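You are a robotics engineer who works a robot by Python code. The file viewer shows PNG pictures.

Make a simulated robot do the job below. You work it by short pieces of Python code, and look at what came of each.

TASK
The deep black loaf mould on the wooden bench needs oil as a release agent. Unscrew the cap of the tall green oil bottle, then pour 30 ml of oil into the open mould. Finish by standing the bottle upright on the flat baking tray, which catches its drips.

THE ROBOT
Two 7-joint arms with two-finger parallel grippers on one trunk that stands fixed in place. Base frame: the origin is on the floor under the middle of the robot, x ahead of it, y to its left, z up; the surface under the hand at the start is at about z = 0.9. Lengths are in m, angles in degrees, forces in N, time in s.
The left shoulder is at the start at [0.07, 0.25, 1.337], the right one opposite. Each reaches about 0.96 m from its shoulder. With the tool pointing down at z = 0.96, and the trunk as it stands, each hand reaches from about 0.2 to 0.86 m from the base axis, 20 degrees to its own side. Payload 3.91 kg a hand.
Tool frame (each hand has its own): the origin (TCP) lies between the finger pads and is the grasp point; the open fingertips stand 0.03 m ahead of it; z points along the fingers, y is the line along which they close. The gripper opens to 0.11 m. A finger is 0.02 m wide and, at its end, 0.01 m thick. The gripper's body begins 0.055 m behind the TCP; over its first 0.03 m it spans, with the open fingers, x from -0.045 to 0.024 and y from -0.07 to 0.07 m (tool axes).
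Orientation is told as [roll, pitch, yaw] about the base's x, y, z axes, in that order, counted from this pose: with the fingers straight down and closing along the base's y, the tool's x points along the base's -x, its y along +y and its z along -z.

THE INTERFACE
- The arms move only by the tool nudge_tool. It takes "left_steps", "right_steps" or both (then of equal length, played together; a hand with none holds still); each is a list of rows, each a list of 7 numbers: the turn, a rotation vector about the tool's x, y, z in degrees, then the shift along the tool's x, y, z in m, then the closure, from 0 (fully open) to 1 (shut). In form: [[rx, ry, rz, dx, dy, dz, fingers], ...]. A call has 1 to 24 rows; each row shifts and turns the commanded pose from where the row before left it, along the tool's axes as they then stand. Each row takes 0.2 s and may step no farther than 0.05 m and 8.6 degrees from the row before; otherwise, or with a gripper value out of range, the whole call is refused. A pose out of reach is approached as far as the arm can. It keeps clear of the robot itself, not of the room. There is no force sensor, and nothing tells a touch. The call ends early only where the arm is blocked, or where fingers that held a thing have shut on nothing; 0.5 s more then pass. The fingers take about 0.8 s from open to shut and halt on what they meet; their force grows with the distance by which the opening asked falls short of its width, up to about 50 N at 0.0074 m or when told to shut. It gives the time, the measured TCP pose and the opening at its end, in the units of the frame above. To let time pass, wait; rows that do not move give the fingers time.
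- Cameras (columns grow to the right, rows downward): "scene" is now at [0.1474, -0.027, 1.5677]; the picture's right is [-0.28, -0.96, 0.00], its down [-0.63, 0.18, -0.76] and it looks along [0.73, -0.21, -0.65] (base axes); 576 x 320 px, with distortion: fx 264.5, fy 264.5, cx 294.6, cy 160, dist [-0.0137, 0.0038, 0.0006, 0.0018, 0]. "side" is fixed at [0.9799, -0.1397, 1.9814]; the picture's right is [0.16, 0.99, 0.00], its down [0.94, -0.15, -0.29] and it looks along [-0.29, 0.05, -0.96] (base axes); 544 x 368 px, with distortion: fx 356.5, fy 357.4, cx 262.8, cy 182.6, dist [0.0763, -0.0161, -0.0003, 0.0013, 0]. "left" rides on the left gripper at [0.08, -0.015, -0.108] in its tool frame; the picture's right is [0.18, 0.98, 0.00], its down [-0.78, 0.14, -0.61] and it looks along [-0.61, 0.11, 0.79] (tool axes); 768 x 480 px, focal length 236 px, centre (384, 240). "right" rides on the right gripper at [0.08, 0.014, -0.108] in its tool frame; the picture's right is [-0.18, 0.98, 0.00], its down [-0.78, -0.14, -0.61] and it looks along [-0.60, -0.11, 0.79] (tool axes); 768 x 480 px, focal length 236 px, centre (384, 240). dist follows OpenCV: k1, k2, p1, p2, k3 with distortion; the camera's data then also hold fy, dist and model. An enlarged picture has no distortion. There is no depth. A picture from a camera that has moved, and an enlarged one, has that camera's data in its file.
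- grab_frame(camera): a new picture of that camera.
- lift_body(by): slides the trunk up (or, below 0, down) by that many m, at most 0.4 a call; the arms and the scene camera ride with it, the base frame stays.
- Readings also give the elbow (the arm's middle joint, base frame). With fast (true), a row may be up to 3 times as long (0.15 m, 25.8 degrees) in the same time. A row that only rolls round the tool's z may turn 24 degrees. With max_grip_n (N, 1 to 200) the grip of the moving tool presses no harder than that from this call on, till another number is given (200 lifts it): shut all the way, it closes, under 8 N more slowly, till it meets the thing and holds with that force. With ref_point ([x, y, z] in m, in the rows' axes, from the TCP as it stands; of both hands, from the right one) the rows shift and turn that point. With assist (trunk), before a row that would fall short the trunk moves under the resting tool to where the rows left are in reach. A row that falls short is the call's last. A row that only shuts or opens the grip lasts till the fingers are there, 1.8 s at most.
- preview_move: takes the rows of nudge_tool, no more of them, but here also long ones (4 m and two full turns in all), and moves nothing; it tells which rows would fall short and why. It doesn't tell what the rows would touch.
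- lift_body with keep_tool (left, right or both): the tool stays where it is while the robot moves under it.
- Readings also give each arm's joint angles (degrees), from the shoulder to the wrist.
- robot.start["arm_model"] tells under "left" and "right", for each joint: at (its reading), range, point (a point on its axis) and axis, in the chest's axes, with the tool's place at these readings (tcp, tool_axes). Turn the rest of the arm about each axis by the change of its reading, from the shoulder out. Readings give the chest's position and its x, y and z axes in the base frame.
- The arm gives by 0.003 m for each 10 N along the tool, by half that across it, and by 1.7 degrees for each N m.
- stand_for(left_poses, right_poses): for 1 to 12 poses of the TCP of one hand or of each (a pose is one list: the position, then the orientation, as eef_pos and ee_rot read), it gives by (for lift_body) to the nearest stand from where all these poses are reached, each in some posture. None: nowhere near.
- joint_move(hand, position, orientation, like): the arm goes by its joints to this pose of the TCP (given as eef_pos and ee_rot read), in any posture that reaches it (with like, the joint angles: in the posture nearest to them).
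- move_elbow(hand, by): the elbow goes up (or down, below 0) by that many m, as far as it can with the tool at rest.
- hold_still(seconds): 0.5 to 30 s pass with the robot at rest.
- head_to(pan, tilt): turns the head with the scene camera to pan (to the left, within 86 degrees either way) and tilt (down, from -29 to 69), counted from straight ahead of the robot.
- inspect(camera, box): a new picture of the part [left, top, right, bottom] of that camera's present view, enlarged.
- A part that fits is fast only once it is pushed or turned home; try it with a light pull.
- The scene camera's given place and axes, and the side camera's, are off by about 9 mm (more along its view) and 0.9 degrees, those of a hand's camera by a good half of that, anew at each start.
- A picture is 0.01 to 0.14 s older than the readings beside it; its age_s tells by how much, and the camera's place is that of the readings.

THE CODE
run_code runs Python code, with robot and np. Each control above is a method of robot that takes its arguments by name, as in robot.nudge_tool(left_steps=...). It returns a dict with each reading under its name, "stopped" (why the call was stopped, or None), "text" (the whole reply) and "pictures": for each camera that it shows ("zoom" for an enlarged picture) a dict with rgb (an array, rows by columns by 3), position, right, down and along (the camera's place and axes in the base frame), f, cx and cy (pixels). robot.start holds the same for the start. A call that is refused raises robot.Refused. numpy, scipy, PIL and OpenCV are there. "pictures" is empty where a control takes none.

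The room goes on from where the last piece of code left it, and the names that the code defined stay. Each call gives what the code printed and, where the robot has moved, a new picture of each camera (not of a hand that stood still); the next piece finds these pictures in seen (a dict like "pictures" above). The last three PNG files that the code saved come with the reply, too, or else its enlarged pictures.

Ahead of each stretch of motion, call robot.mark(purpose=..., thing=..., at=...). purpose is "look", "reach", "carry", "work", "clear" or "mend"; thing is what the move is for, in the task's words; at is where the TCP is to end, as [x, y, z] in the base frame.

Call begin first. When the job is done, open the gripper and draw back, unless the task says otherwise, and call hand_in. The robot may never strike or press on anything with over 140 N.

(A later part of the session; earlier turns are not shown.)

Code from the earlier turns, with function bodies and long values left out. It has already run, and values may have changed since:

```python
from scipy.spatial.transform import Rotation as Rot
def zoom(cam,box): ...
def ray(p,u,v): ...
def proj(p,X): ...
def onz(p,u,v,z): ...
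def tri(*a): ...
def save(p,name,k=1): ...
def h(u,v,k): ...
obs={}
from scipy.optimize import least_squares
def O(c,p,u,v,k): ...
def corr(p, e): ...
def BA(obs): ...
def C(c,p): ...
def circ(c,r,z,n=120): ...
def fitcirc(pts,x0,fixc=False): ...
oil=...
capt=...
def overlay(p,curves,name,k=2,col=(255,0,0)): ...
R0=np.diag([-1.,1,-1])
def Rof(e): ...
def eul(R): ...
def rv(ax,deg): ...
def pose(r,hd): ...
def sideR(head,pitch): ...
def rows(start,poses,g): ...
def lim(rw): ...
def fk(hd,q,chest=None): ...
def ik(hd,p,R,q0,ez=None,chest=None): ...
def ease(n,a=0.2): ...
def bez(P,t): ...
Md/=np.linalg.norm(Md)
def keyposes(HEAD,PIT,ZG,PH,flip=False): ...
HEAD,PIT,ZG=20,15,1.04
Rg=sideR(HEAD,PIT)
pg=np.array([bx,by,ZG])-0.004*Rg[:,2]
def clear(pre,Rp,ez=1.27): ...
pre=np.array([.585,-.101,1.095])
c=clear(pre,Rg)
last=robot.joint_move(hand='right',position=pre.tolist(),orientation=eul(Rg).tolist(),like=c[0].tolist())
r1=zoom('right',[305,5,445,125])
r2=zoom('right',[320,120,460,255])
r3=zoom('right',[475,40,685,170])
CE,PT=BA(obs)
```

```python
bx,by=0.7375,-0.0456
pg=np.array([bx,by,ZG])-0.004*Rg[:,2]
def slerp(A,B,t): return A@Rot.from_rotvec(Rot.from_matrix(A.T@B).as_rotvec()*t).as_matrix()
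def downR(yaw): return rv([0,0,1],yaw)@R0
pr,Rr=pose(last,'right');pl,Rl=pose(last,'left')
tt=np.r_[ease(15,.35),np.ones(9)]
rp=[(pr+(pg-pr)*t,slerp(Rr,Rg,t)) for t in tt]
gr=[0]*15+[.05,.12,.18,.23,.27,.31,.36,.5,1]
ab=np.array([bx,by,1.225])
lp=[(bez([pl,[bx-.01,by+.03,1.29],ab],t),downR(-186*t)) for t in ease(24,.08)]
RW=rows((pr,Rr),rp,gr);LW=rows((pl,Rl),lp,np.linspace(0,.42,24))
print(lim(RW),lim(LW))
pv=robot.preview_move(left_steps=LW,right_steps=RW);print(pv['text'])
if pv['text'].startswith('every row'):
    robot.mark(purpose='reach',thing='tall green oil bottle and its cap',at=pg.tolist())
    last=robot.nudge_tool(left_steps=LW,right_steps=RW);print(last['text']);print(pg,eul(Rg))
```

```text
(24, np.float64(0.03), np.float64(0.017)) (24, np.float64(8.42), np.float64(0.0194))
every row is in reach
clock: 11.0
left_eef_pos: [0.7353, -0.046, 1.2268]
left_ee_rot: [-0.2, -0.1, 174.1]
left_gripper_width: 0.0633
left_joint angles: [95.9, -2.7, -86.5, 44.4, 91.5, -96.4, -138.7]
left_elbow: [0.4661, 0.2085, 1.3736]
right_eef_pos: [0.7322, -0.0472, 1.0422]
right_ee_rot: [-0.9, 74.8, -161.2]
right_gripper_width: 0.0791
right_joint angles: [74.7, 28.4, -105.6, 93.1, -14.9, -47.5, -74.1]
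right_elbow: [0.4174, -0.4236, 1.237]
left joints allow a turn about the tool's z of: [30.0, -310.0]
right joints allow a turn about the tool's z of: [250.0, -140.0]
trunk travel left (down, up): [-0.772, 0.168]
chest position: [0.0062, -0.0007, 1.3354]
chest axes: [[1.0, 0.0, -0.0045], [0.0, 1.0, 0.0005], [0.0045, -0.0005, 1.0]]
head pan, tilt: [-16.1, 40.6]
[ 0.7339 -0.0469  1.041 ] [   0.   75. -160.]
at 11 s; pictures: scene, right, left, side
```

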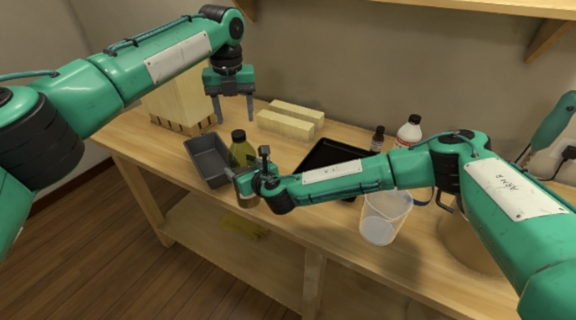

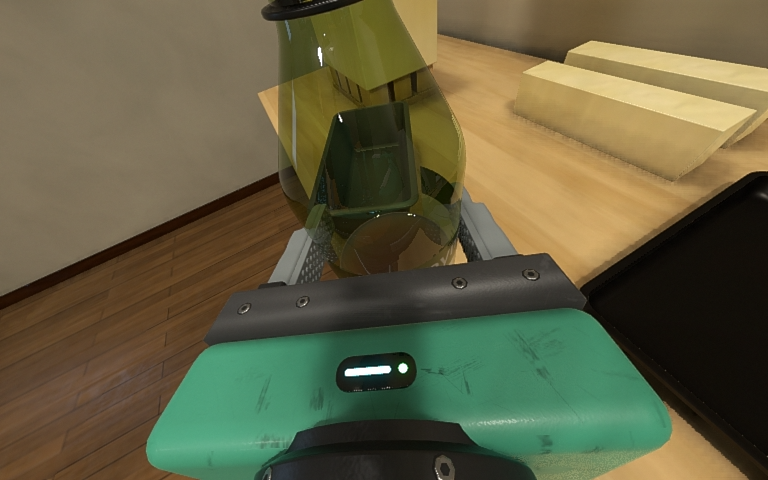

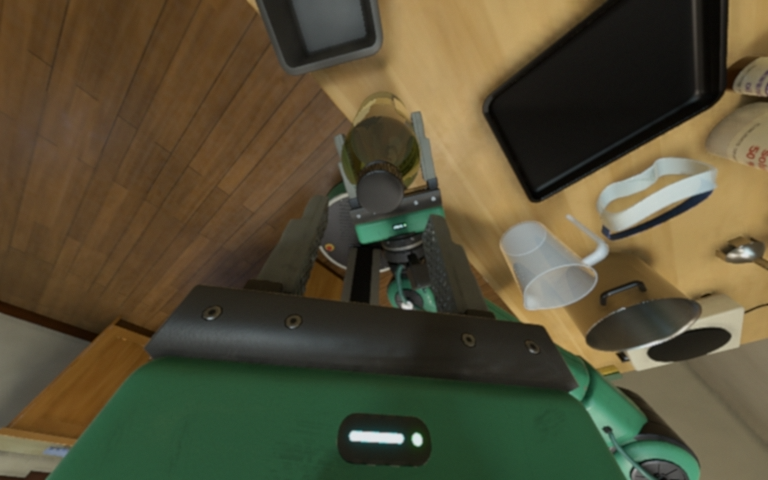

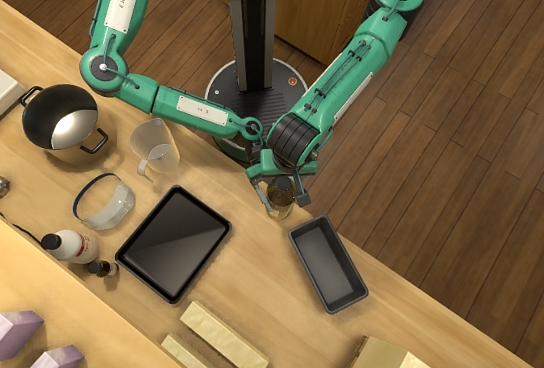

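```python
st_grasp=last
l1=zoom('left',[320,135,445,218]);save(l1,'a.png',1.5)
lev0=zoom('right',[315,180,475,280]);save(lev0,'b.png',1.5)
s4=zoom('scene',[215,95,280,160]);save(s4,'c.png',2)
full0=seen['right']
print((proj(C('left',l1),PT['cap'])+.5)*1.5-.5,(proj(C('scene',s4),PT['cap'])+.5)*2-.5)
```

```text
[[572.2298 453.6851]] [[483.0651 375.4695]]
at 11 s; pictures: a.png, b.png, c.png
```

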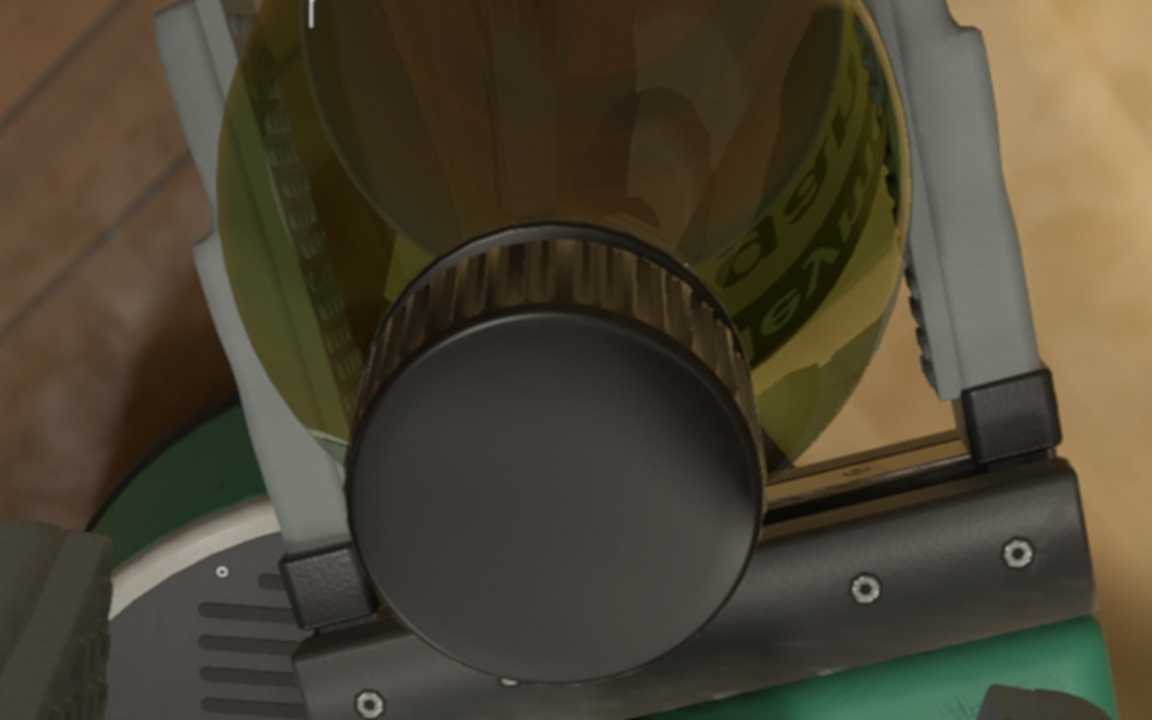

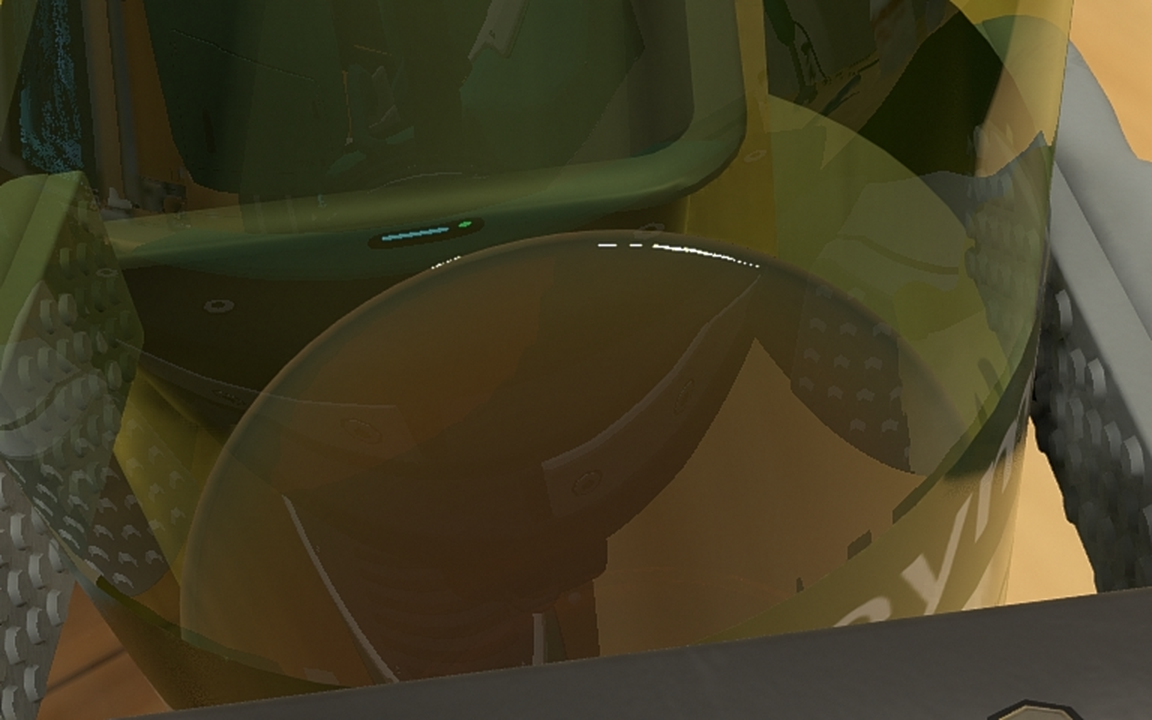

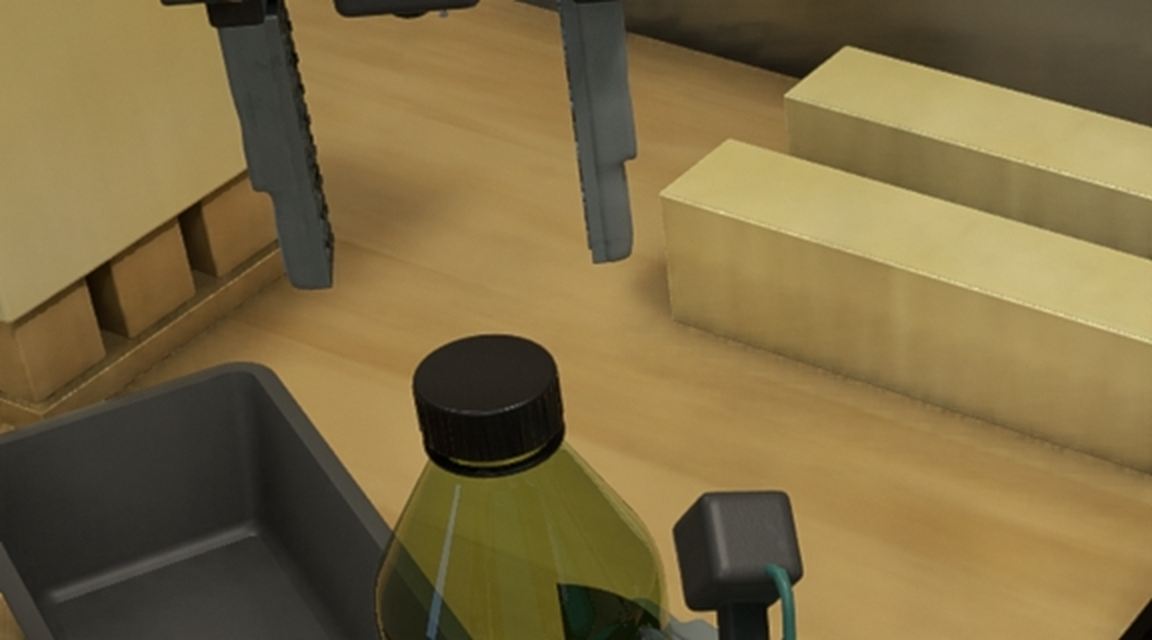

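```python
obs['cap'].append(O('left',l1,554,496,1.5))
LF=seen['left']
for n in('A','B','T1','T2','T4'):print(n,proj(C('left',LF),PT[n]))
obs['A'].append(O('left',LF,381,50,1));obs['B'].append(O('left',LF,287,73,1));obs['T2'].append(O('left',LF,483,103,1));obs['T1'].append(O('left',LF,533,202,1))
CE,PT=BA(obs)
print(onz(l1,*h(554,496,1.5),1.1604),onz(C('left',l1),*h(554,496,1.5),PT['cap'][2]))
# fingertips of the left hand as the scene camera sees them
pl,Rl=pose(last,'left')
print((proj(C('scene',s4),[pl+Rl@[sx*.01,sy*.0317,.03] for sy in(-1,1) for sx in(-1,1)])+.5)*2-.5)
f1=zoom('left',[290,180,470,260]);save(f1,'a.png',1.5)
print((proj(C('left',f1),[pl+Rl@[sx*.01,sy*.0317,.03] for sy in(-1,1) for sx in(-1,1)])+.5)*1.5-.5)
```

```text
A [[381.5309  45.4908]]
B [[287.1998  69.3046]]
T1 [[534.2154 202.7848]]
T2 [[483.2353 102.3059]]
T4 [[715.4315  99.0059]]
cap [ 0.7357 -0.0457  1.1619] [0.0004 0.0002 0.0009] [0.4, 0.1, 0.5, 0.3, 0.0, 0.1]
A [ 0.8256 -0.037   0.9687] [0.0008 0.0006 0.0015] [1.2, 1.3, 2.1, 1.1, 0.5]
B [0.7934 0.0788 0.9683] [0.0006 0.0006 0.0013] [0.4, 0.8, 1.1, 2.9, 0.9, 0.3]
C [1.0244 0.147  0.9672] [0.0019 0.0012 0.0023] [3.4, 1.9, 2.1, 3.2]
D [1.0568 0.0319 0.9692] [0.0023 0.0013 0.0025] [1.5, 1.3, 2.0]
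T1 [ 0.6191 -0.3485  0.9239] [0.0011 0.0009 0.0016] [0.9, 1.1, 2.3, 3.5, 1.5]
T2 [ 0.7752 -0.1957  0.9187] [0.001  0.0008 0.0018] [1.3, 1.0, 0.9, 0.8]
T3 [ 0.9651 -0.3868  0.9176] [0.0022 0.0013 0.0023] [2.1, 1.1, 1.1, 2.3]
T4 [ 0.8073 -0.5413  0.921 ] [0.0024 0.0019 0.0033] [1.0, 0.4, 1.3]
S1 [ 0.9665 -0.3244  0.9654] [0.0015 0.0006 0.0012] [1.8, 1.1, 0.7, 0.8, 0.3]
S2 [ 1.0032 -0.3614  0.9664] [0.0017 0.0008 0.0013] [0.6, 0.4, 0.6, 0.3]
S3 [ 1.1426 -0.1469  0.9662] [0.0019 0.0008 0.0014] [0.3, 0.8, 0.2]
S1b [ 0.9668 -0.3247  0.9012] [0.0016 0.0006 0.0014] [0.6, 0.3, 1.3, 0.9, 0.5]
S4 [ 1.0351 -0.3937  0.9666] [0.0019 0.0009 0.0013] [0.8, 0.4, 0.7, 0.1]
lav [ 0.8409 -0.5568  1.0168] [0.0018 0.0013 0.0016] [1.3, 0.6, 0.5]
L1 [ 0.7041 -0.0192  1.0551] [0.0004 0.0003 0.0009] [0.7, 0.5, 0.2]
L2 [ 0.7036 -0.0194  1.0334] [0.0005 0.0003 0.001 ] [0.0, 0.2, 0.1]
L3 [ 0.7033 -0.0192  0.9521] [0.0006 0.0003 0.0011] [0.2, 0.5, 0.2]
[[-0.3872  5.9193 10.0968  0.1771  0.1414  0.2242]
 [-2.7338 -6.1278 -1.9795  0.1297  0.3447 -0.2031]
 [ 3.2745 -3.3581 -0.0027 -0.1025  0.1808 -0.1713]
 [-2.133   3.1769 -6.576   0.0966  0.0544 -0.0238]]
[ 0.7313 -0.0422  1.1604] [ 0.7357 -0.0457  1.1619]
[[337.7822 296.9508]
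 [339.3635 254.8128]
 [592.2327 272.5867]
 [588.1622 231.541 ]]
[[262.1872 369.574 ]
 [271.9408 201.9855]
 [838.2988 457.1328]
 [892.2539 304.0661]]
at 11 s; pictures: a.png
```

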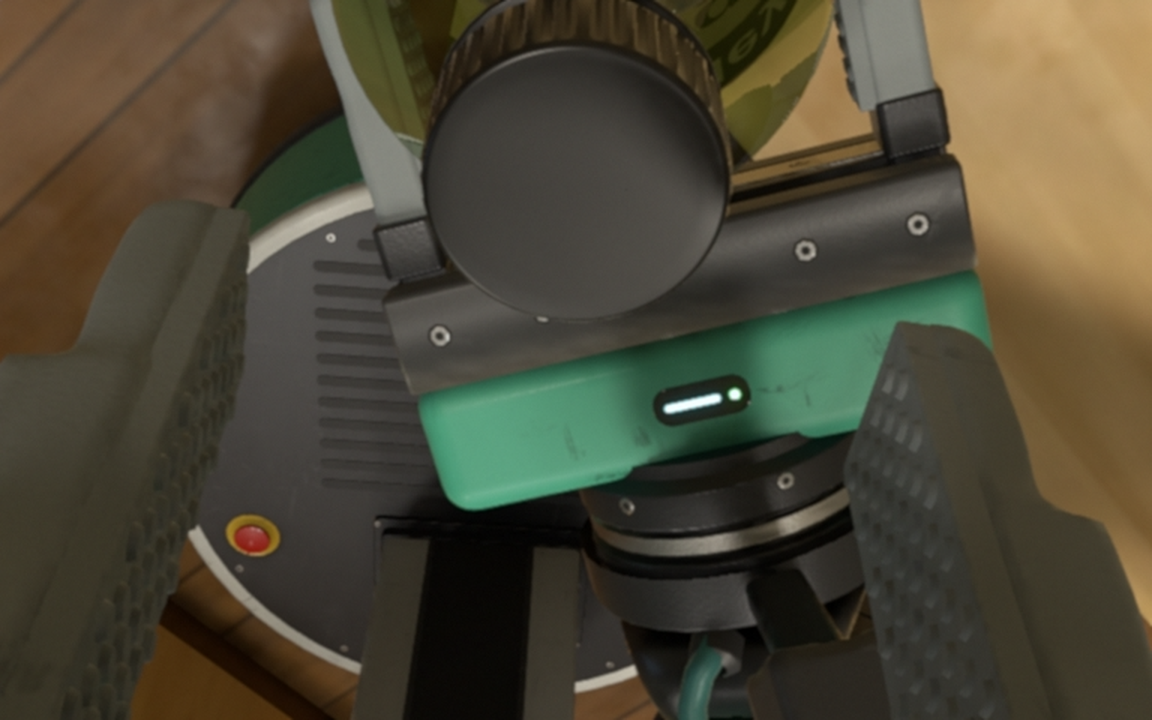

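```python
bx,by=0.736,-0.0458
pl,Rl=pose(last,'left');pc=np.array([bx,by,1.1765]);Rc=downR(174.1-26)
tt=np.r_[ease(7,.4),np.ones(4)]
LW=rows((pl,Rl),[(pl+(pc-pl)*t,slerp(Rl,Rc,t)) for t in tt],[.42,.43,.45,.47,.49,.5,.5,.57,.64,.72,1]);print(lim(LW))
robot.mark(purpose='reach',thing='cap of the oil bottle',at=pc.tolist())
last=robot.nudge_tool(left_steps=LW);print(last['text'])
s5=zoom('scene',[215,105,275,160]);save(s5,'a.png',2)
l2=zoom('left',[300,170,460,290]);save(l2,'b.png',1.5)
r5=zoom('right',[230,0,420,70]);save(r5,'c.png',1)
```

```text
(11, np.float64(6.17), np.float64(0.0119))
clock: 14.3
left_eef_pos: [0.7378, -0.0455, 1.1764]
left_ee_rot: [0.0, 0.1, 147.8]
left_gripper_width: 0.0363
left_joint angles: [92.2, -1.8, -88.1, 46.4, 90.2, -92.5, -164.0]
left_elbow: [0.4692, 0.2174, 1.3531]
right_eef_pos: [0.732, -0.0471, 1.0421]
right_ee_rot: [-0.8, 74.9, -160.9]
right_gripper_width: 0.0791
right_joint angles: [74.7, 28.4, -105.6, 93.1, -15.1, -47.5, -74.1]
right_elbow: [0.4157, -0.4246, 1.2358]
left joints allow a turn about the tool's z of: [0.0, -330.0]
trunk travel left (down, up): [-0.772, 0.168]
chest position: [0.0062, -0.001, 1.3351]
chest axes: [[1.0, 0.0, -0.0046], [0.0, 1.0, 0.0007], [0.0046, -0.0007, 1.0]]
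head pan, tilt: [-16.1, 40.6]
at 14 s; pictures: scene, left, side, a.png, b.png, c.png
```

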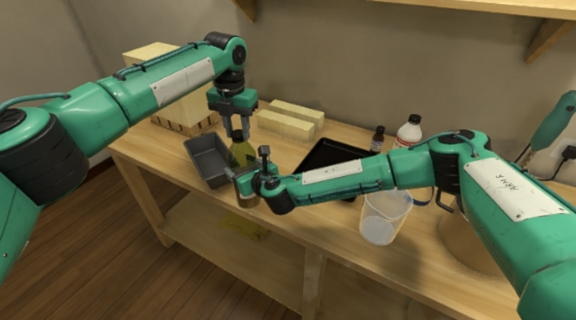

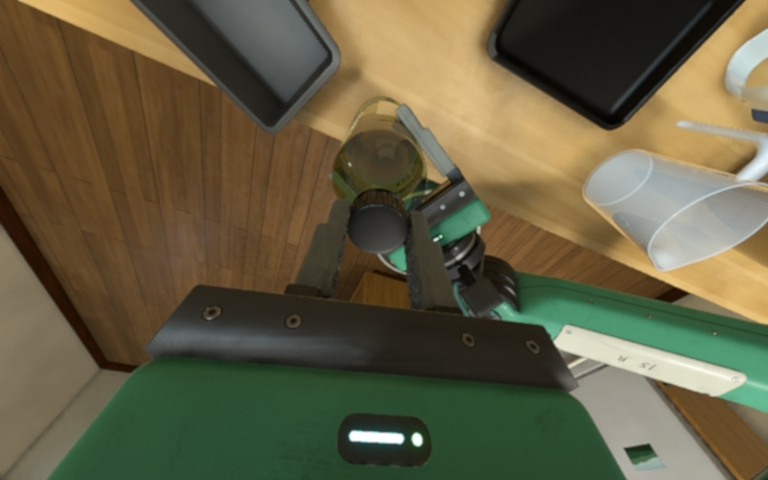

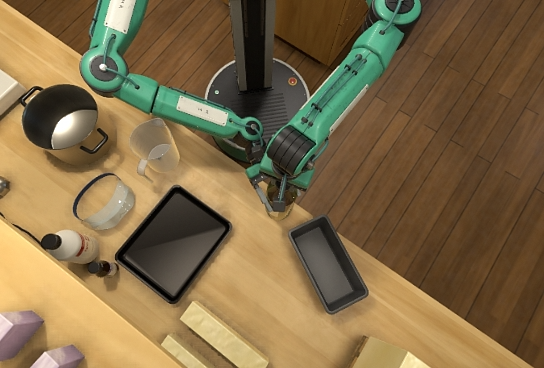

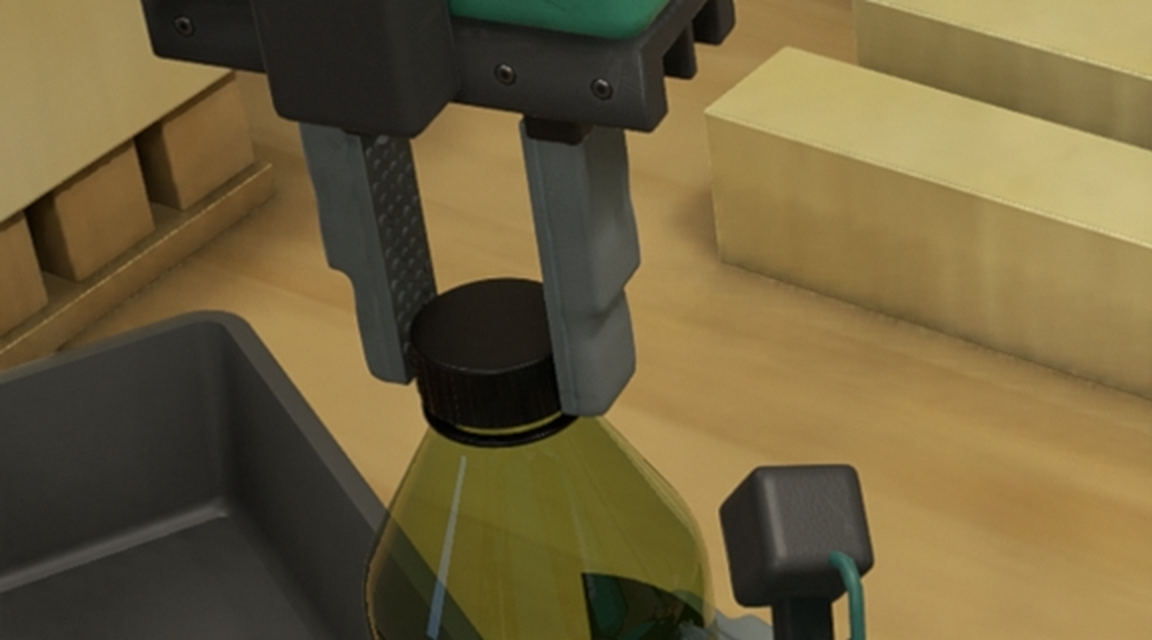

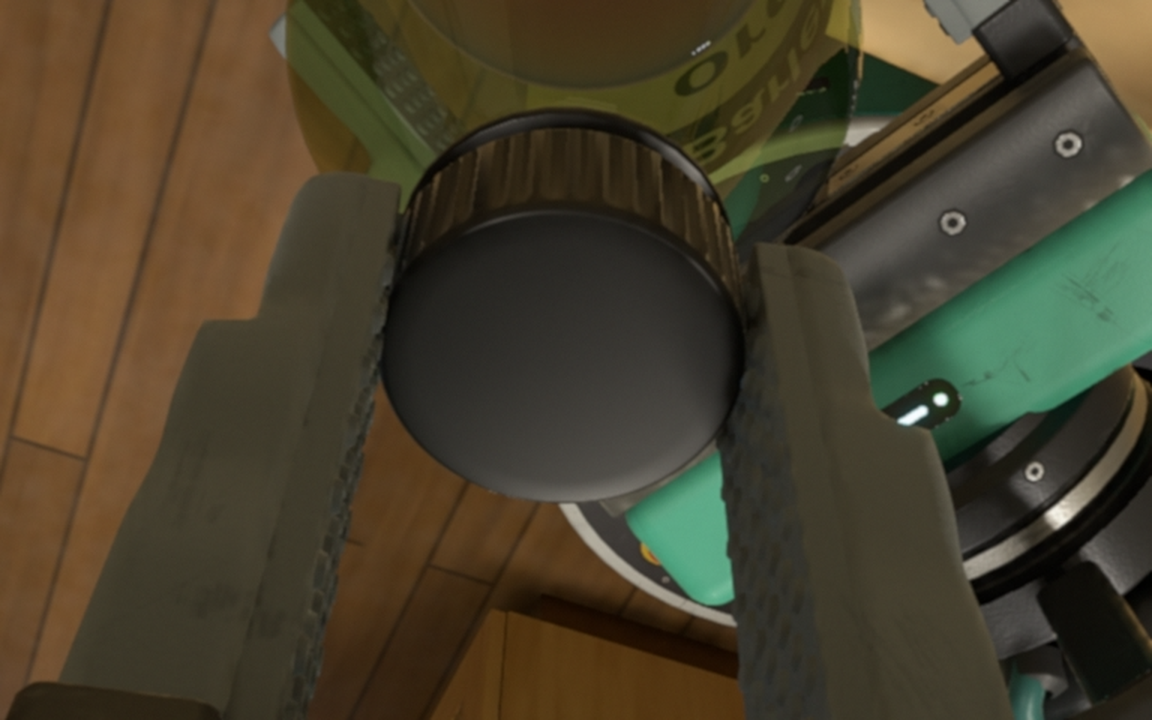

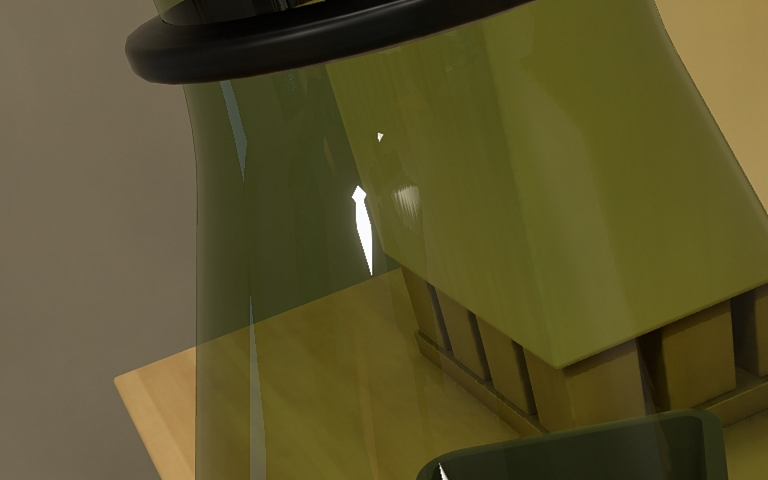

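```python
pl,Rl=pose(last,'left')
def toolcam(p,hd,r):
    a,R=pose(r,hd);q=dict(p);q['position']=R.T@(p['position']-a)
    for k in('right','down','along'):q[k]=R.T@p[k]
    return q
tc=toolcam(C('left',l2),'left',last);print(toolcam(l2,'left',last)['position'])
edge=[(383,345),(560,208),(743,360),(570,502),(430,250),(700,262),(690,458),(430,450)]
s_=least_squares(lambda x:[np.hypot(*(onz(tc,*h(u,v,1.5),x[2])[:2]-x[:2]))-.0186 for u,v in edge],[0,0,.015]);print(s_.x,s_.fun)
off=s_.x[:2]
if np.linalg.norm(off)<0.003:
    tt=np.diff(np.r_[0,ease(20,.2)])
    LW=[[0,0,float(-328*t),0,0,float(-0.0035*t),1] for t in tt];print(lim(LW))
    try:
        print(robot.preview_move(left_steps=LW)['text'])
        robot.mark(purpose='work',thing='cap of the oil bottle',at=[bx,by,1.18])
        last=robot.nudge_tool(left_steps=LW);print(last['text'])
    except robot.Refused as e: print('refused',e)
    s5=zoom('scene',[215,105,275,160]);save(s5,'a.png',2)
    l3=zoom('left',[300,170,460,290]);save(l3,'b.png',1.5)
```

```text
[ 0.0794 -0.0131 -0.1071]
[-0.0027  0.0018  0.014 ] [-0.0001 -0.0001  0.0001  0.0002  0.0002 -0.0001 -0.0001 -0.0002]
at 14 s; pictures: none, as the robot has not moved
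```

```python
tt=np.diff(np.r_[0,ease(20,.2)])
LW=[[0,0,float(-328*t),0,0,float(-0.0035*t),1] for t in tt];print(lim(LW))
try:
    print(robot.preview_move(left_steps=LW)['text'])
    robot.mark(purpose='work',thing='cap of the oil bottle',at=[bx,by,1.18])
    last=robot.nudge_tool(left_steps=LW);print(last['text'])
    s5=zoom('scene',[215,105,275,160]);save(s5,'a.png',2)
    l3=zoom('left',[300,170,460,290]);save(l3,'b.png',1.5)
except robot.Refused as e: print('refused',e)
```

```text
(20, np.float64(20.5), np.float64(0.0002))
every row is in reach
clock: 18.6
left_eef_pos: [0.737, -0.0454, 1.1807]
left_ee_rot: [-0.1, 0.3, 116.1]
left_gripper_width: 0.0363
left_joint angles: [93.2, -1.6, -90.2, 46.5, 92.4, -91.5, 164.2]
left_elbow: [0.4671, 0.2188, 1.3578]
right_eef_pos: [0.7325, -0.0473, 1.0421]
right_ee_rot: [-0.4, 75.1, -160.7]
right_gripper_width: 0.079
right_joint angles: [74.4, 28.3, -105.6, 92.8, -15.6, -47.5, -73.9]
right_elbow: [0.4195, -0.4243, 1.2349]
left joints allow a turn about the tool's z of: [330.0, -10.0]
trunk travel left (down, up): [-0.772, 0.168]
chest position: [0.0067, -0.0009, 1.3383]
chest axes: [[1.0, 0.0, -0.0047], [0.0, 1.0, 0.0009], [0.0047, -0.0009, 1.0]]
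head pan, tilt: [-16.1, 40.6]
at 19 s; pictures: scene, left, side, a.png, b.png
```

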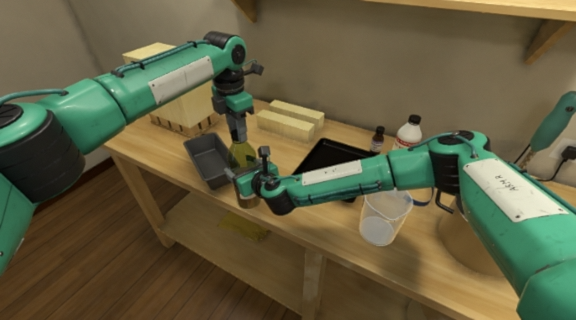

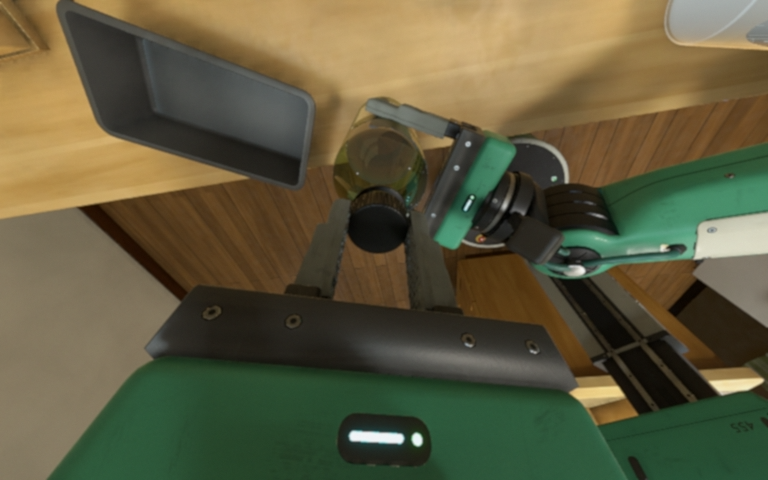

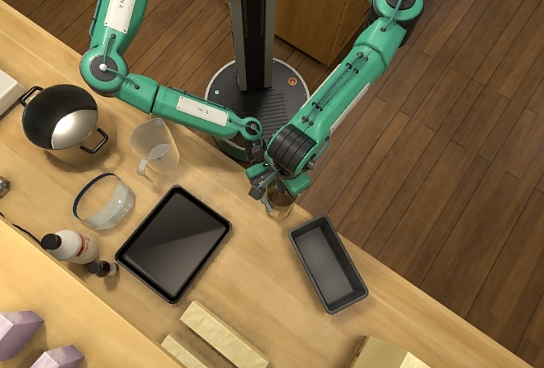

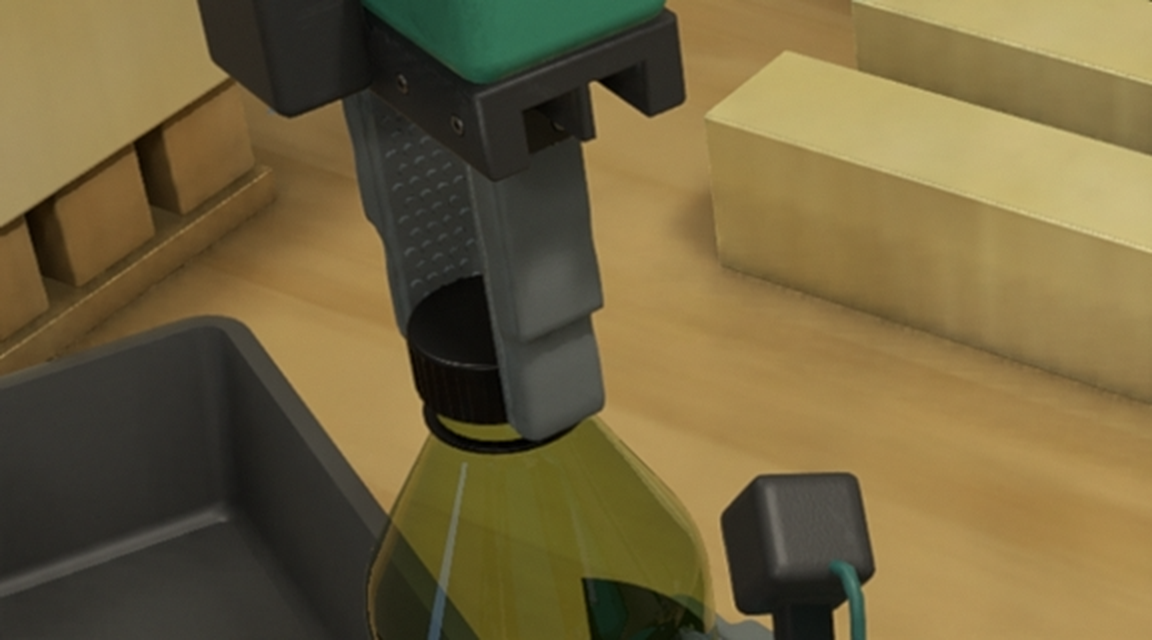

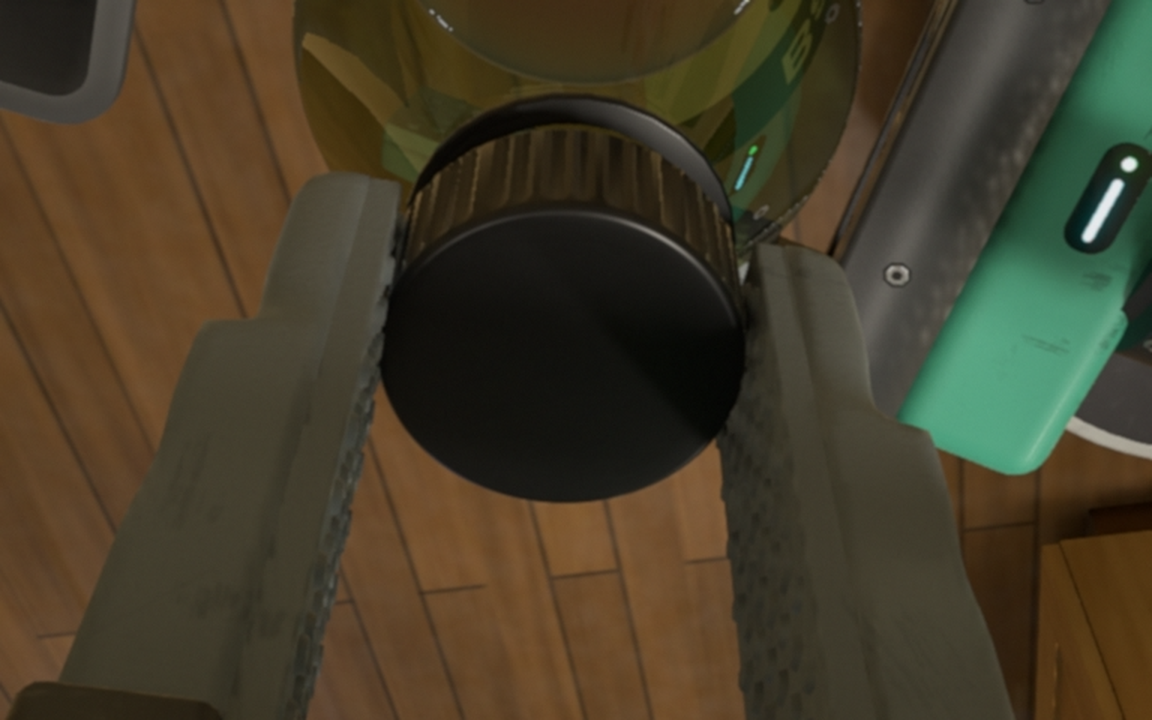

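```python
mould_l=zoom('left',[45,0,330,200])
robot.mark(purpose='work',thing='cap of the oil bottle',at=[bx,by,1.189])
last=robot.nudge_tool(left_steps=[[0,0,0,0,0,-d,1] for d in(.002,.003,.003)]);print(last['text'])
s5=zoom('scene',[215,105,275,160]);save(s5,'a.png',2)
l3=zoom('left',[300,170,460,290]);save(l3,'b.png',1)
```

```text
clock: 19.5
left_eef_pos: [0.7369, -0.0452, 1.1879]
left_ee_rot: [-0.2, 0.2, 116.0]
left_gripper_width: 0.0363
left_joint angles: [93.8, -1.8, -89.9, 46.1, 92.5, -92.2, 164.0]
left_elbow: [0.4694, 0.2182, 1.3635]
right_eef_pos: [0.7325, -0.0475, 1.0421]
right_ee_rot: [-0.7, 75.2, -160.8]
right_gripper_width: 0.079
right_joint angles: [74.4, 28.4, -105.5, 92.9, -15.7, -47.4, -73.8]
right_elbow: [0.4152, -0.4207, 1.2392]
left joints allow a turn about the tool's z of: [330.0, -10.0]
trunk travel left (down, up): [-0.772, 0.168]
chest position: [0.0067, -0.0006, 1.3383]
chest axes: [[1.0, 0.0001, -0.0047], [-0.0001, 1.0, 0.0007], [0.0047, -0.0007, 1.0]]
head pan, tilt: [-16.1, 40.6]
at 20 s; pictures: scene, left, side, a.png, b.png
```

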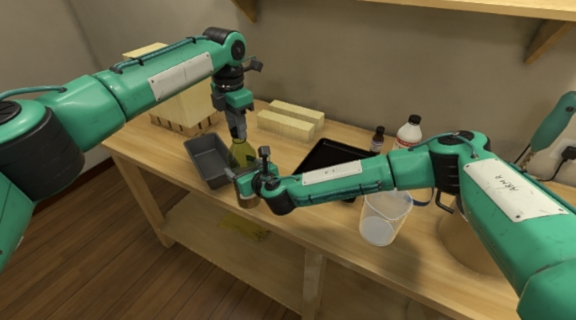

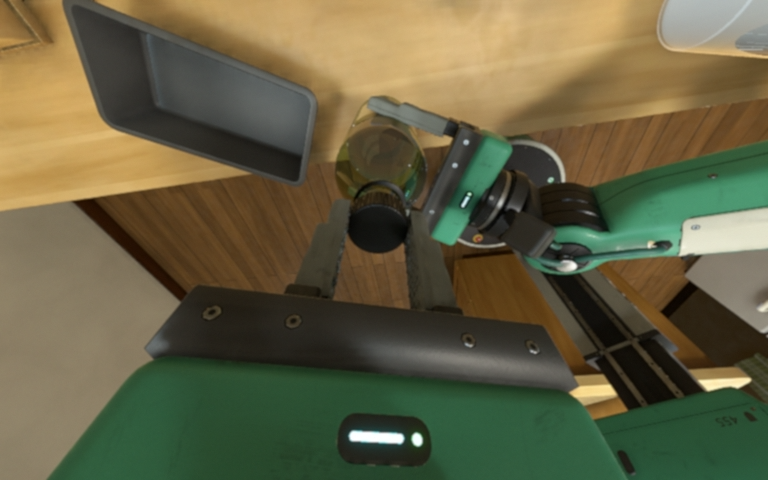

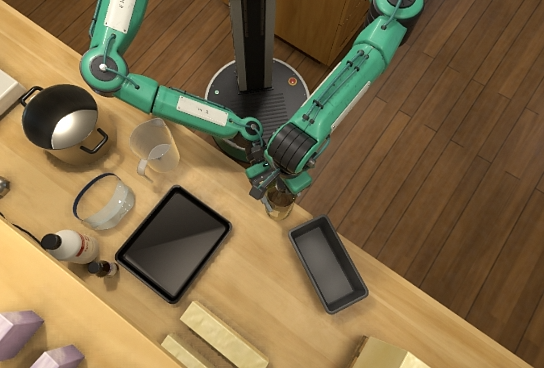

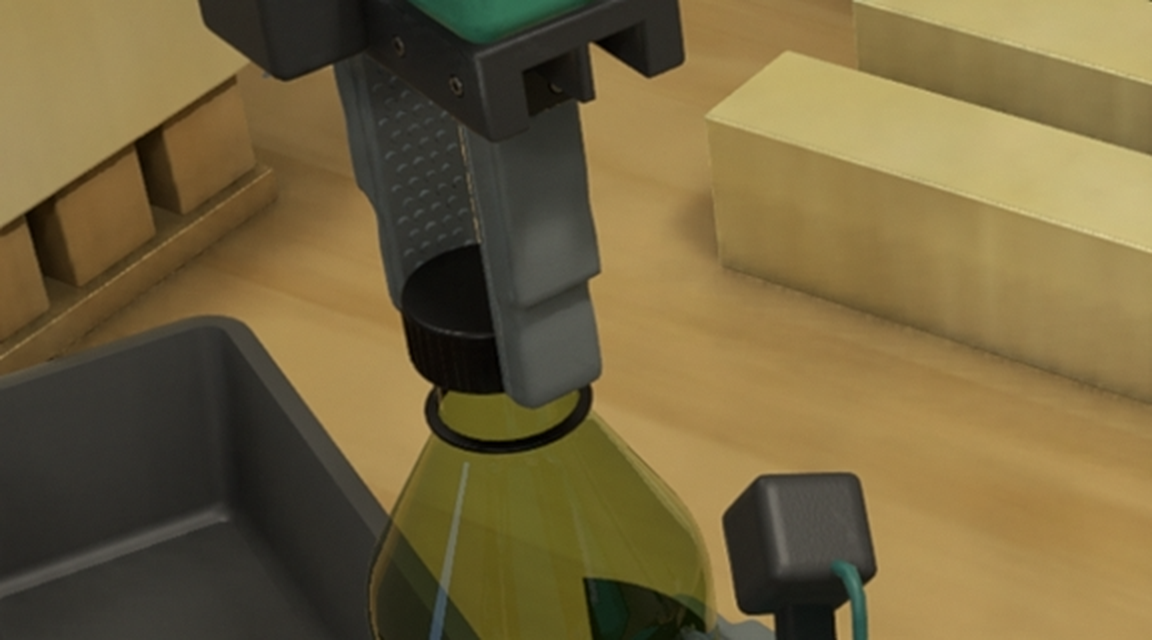

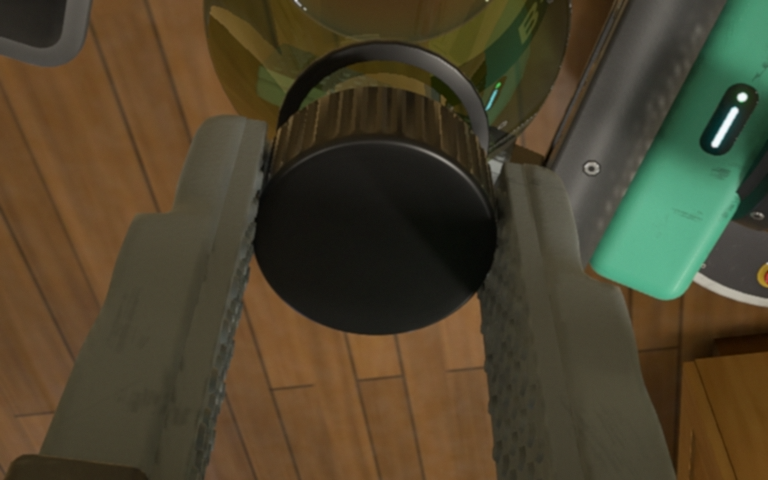

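```python
# bottle frame = base axes at the grasp, origin under the bottle
B0=np.array([0.7367,-0.0457,0.901]);pG=np.array([0.7323,-0.0473,1.0421]);RG=Rof([-0.7,75.0,-160.9])
tB=RG.T@(B0-pG);RB=RG.T
prof_z=np.array([.003,.008,.186,.194,.202,.235,.240,.259]);prof_r=np.array([.036,.0394,.0394,.0375,.0335,.0155,.0143,.0143])
zz=np.arange(.00325,.259,.0005);rr=np.interp(zz,prof_z,prof_r)
def vol(th,c):
    # liquid below the plane z*cos(th)+s*sin(th)=c
    s=np.clip((c-zz*np.cos(th))/max(np.sin(th),1e-6)/rr,-1,1)
    return 1e6*np.sum(rr**2*(np.pi-np.arccos(s)+s*np.sqrt(1-s*s)))*.0005
def cap_vol(deg):
    th=np.radians(deg);return vol(th,.259*np.cos(th)-.0143*np.sin(th))
V0=vol(0,.110);print(V0,[(d,round(cap_vol(d))) for d in(70,75,78,80,82,83,84,85,86)])
def bottle_pose(p,R): return p+R@tB,R@RB
def pour_pose(deg,mouth):
    R=rv([1,0,0],-deg)@RG;return np.array(mouth)-R@(tB+RB@[0,0,.259]),R
Mc=np.mean([PT[k] for k in 'ABCD'],0);Mn=np.cross([0,0,1],Md);print(Mc)
bp=np.array([[r*np.cos(a),r*np.sin(a),z] for z in np.linspace(0,.259,27) for r in [np.interp(z,prof_z,prof_r)+.003] for a in np.linspace(0,6.28,20)])
gp=np.array([[x,y,z] for x in(-.045,-.01,.024) for y in np.linspace(-.07,.07,7) for z in(-.055,-.08,-.11,-.14)]+[[x,y,z] for x in(-.01,.01) for y in(-.058,.058) for z in(-.03,0,.03)]+[[x,y,z] for x in(.06,.11) for y in(-.01,.035) for z in(-.09,-.14)])
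def clr(p,R):
    o,S=bottle_pose(p,R);X=np.r_[o+bp@S.T,p+gp@R.T];d=X-Mc
    e=np.maximum(0,np.c_[np.abs(d@Md)-.124,np.abs(d@Mn)-.064,X[:,2]-.969]);e=np.linalg.norm(e,axis=1)
    return round(e[:len(bp)].min(),3).item(),round(e[len(bp):].min(),3).item(),round(X[:,2].min()-.901,3).item()
mouthP=np.array([.887,.037,1.043])
pe,Re=pour_pose(84,mouthP);print(pe,clr(pe,Re))
p72,R72=pour_pose(72,mouthP+[0,-.002,.030]);print(p72,clr(p72,R72))
tt=ease(24,.25)
def sm(x): x=np.clip(x,0,1);return x*x*(3-2*x)
rp=[(bez([pG,pG+[0,0,.09],p72+[-.05,-.01,.07],p72],t),rv([1,0,0],-72*a)@RG) for t,a in zip(tt,np.r_[0,0,0,ease(21,.35)])]
q=last['right_joint angles']
for p,R in rp[1::2]+[(pe,Re)]:
    q,e=ik('right',p,R,q);print(p,clr(p,R),q.round(),fk('right',q)[2][3])
print(robot.preview_move(right_steps=rows((pG,RG),rp[1::2]+[(pe,Re),pour_pose(90,mouthP)],1))['text'])
rc=C('right',full0)
overlay(rc,[circ(B0,.0394,1.011),circ(B0,.0186,1.1415),circ(B0,.0412,1.055),circ(B0,.0412,1.087),circ(B0,.0353,1.103),circ(B0,.0173,1.136)],'a.png',2)
overlay(C('right',lev0),[circ(B0,.0394,1.011),circ(B0,.0412,1.055),circ(B0,.0412,1.0334)],'b.png',1.5)
```

```text
519.7825945137904 [(70, 926), (75, 849), (78, 771), (80, 699), (82, 617), (83, 574), (84, 531), (85, 487), (86, 443)]
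[0.925  0.0552 0.9683]
[ 0.8826 -0.0804  1.0323] (0.026, 0.019, 0.066)
[ 0.8826 -0.0776  1.0381] (0.038, 0.029, 0.055)
[ 0.7324 -0.0473  1.047 ] (0.043, 0.09, 0.005) [  75.   28. -106.   92.  -15.  -47.  -74.] [ 0.4179 -0.4217  1.237 ]
[ 0.7339 -0.0479  1.0603] (0.042, 0.099, 0.018) [  77.   28. -106.   93.  -13.  -47.  -75.] [ 0.4195 -0.4238  1.2467]
[ 0.74   -0.0502  1.0779] (0.038, 0.107, 0.034) [  80.   28. -107.   94.   -8.  -47.  -79.] [ 0.4242 -0.4234  1.2663]
[ 0.7523 -0.0547  1.0922] (0.032, 0.109, 0.045) [  84.   27. -110.   93.   -2.  -47.  -85.] [ 0.431  -0.4175  1.2912]
[ 0.7689 -0.0603  1.0994] (0.034, 0.102, 0.052) [  88.   25. -114.   90.    4.  -47.  -93.] [ 0.4392 -0.4039  1.3174]
[ 0.7887 -0.0662  1.1001] (0.046, 0.089, 0.056) [  92.   22. -118.   86.   11.  -47. -102.] [ 0.4479 -0.3824  1.3405]
[ 0.8103 -0.0718  1.0949] (0.06, 0.073, 0.058) [  94.   18. -123.   81.   16.  -47. -110.] [ 0.4557 -0.3563  1.3543]
[ 0.8325 -0.0763  1.0843] (0.067, 0.057, 0.06) [  95.   13. -127.   74.   21.  -47. -119.] [ 0.4626 -0.3261  1.3578]
[ 0.8541 -0.0788  1.0689] (0.065, 0.047, 0.061) [  94.    9. -130.   67.   25.  -47. -127.] [ 0.4678 -0.2942  1.3496]
[ 0.8707 -0.0791  1.0529] (0.054, 0.036, 0.058) [  92.    5. -133.   60.   28.  -46. -134.] [ 0.4701 -0.2678  1.3341]
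[ 0.8798 -0.0781  1.0419] (0.043, 0.031, 0.056) [  90.    2. -135.   55.   29.  -46. -138.] [ 0.4702 -0.251   1.3214]
[ 0.8826 -0.0776  1.0381] (0.038, 0.029, 0.055) [  89.    1. -135.   53.   30.  -46. -139.] [ 0.47   -0.2452  1.3166]
[ 0.8826 -0.0804  1.0323] (0.026, 0.019, 0.066) [  88.   -2. -139.   50.   32.  -50. -148.] [ 0.4688 -0.2248  1.3098]
right hand would fall short: row 8, 9, 10, 11, 12, 13, 14 (row 8: the arm would meet the other arm; short by 0.014 m and 6.0 degrees; another posture of the arm reaches the last pose; with assist the robot looks for a place from which the rows are in reach)
at 20 s; pictures: scene, side, a.png, b.png
```

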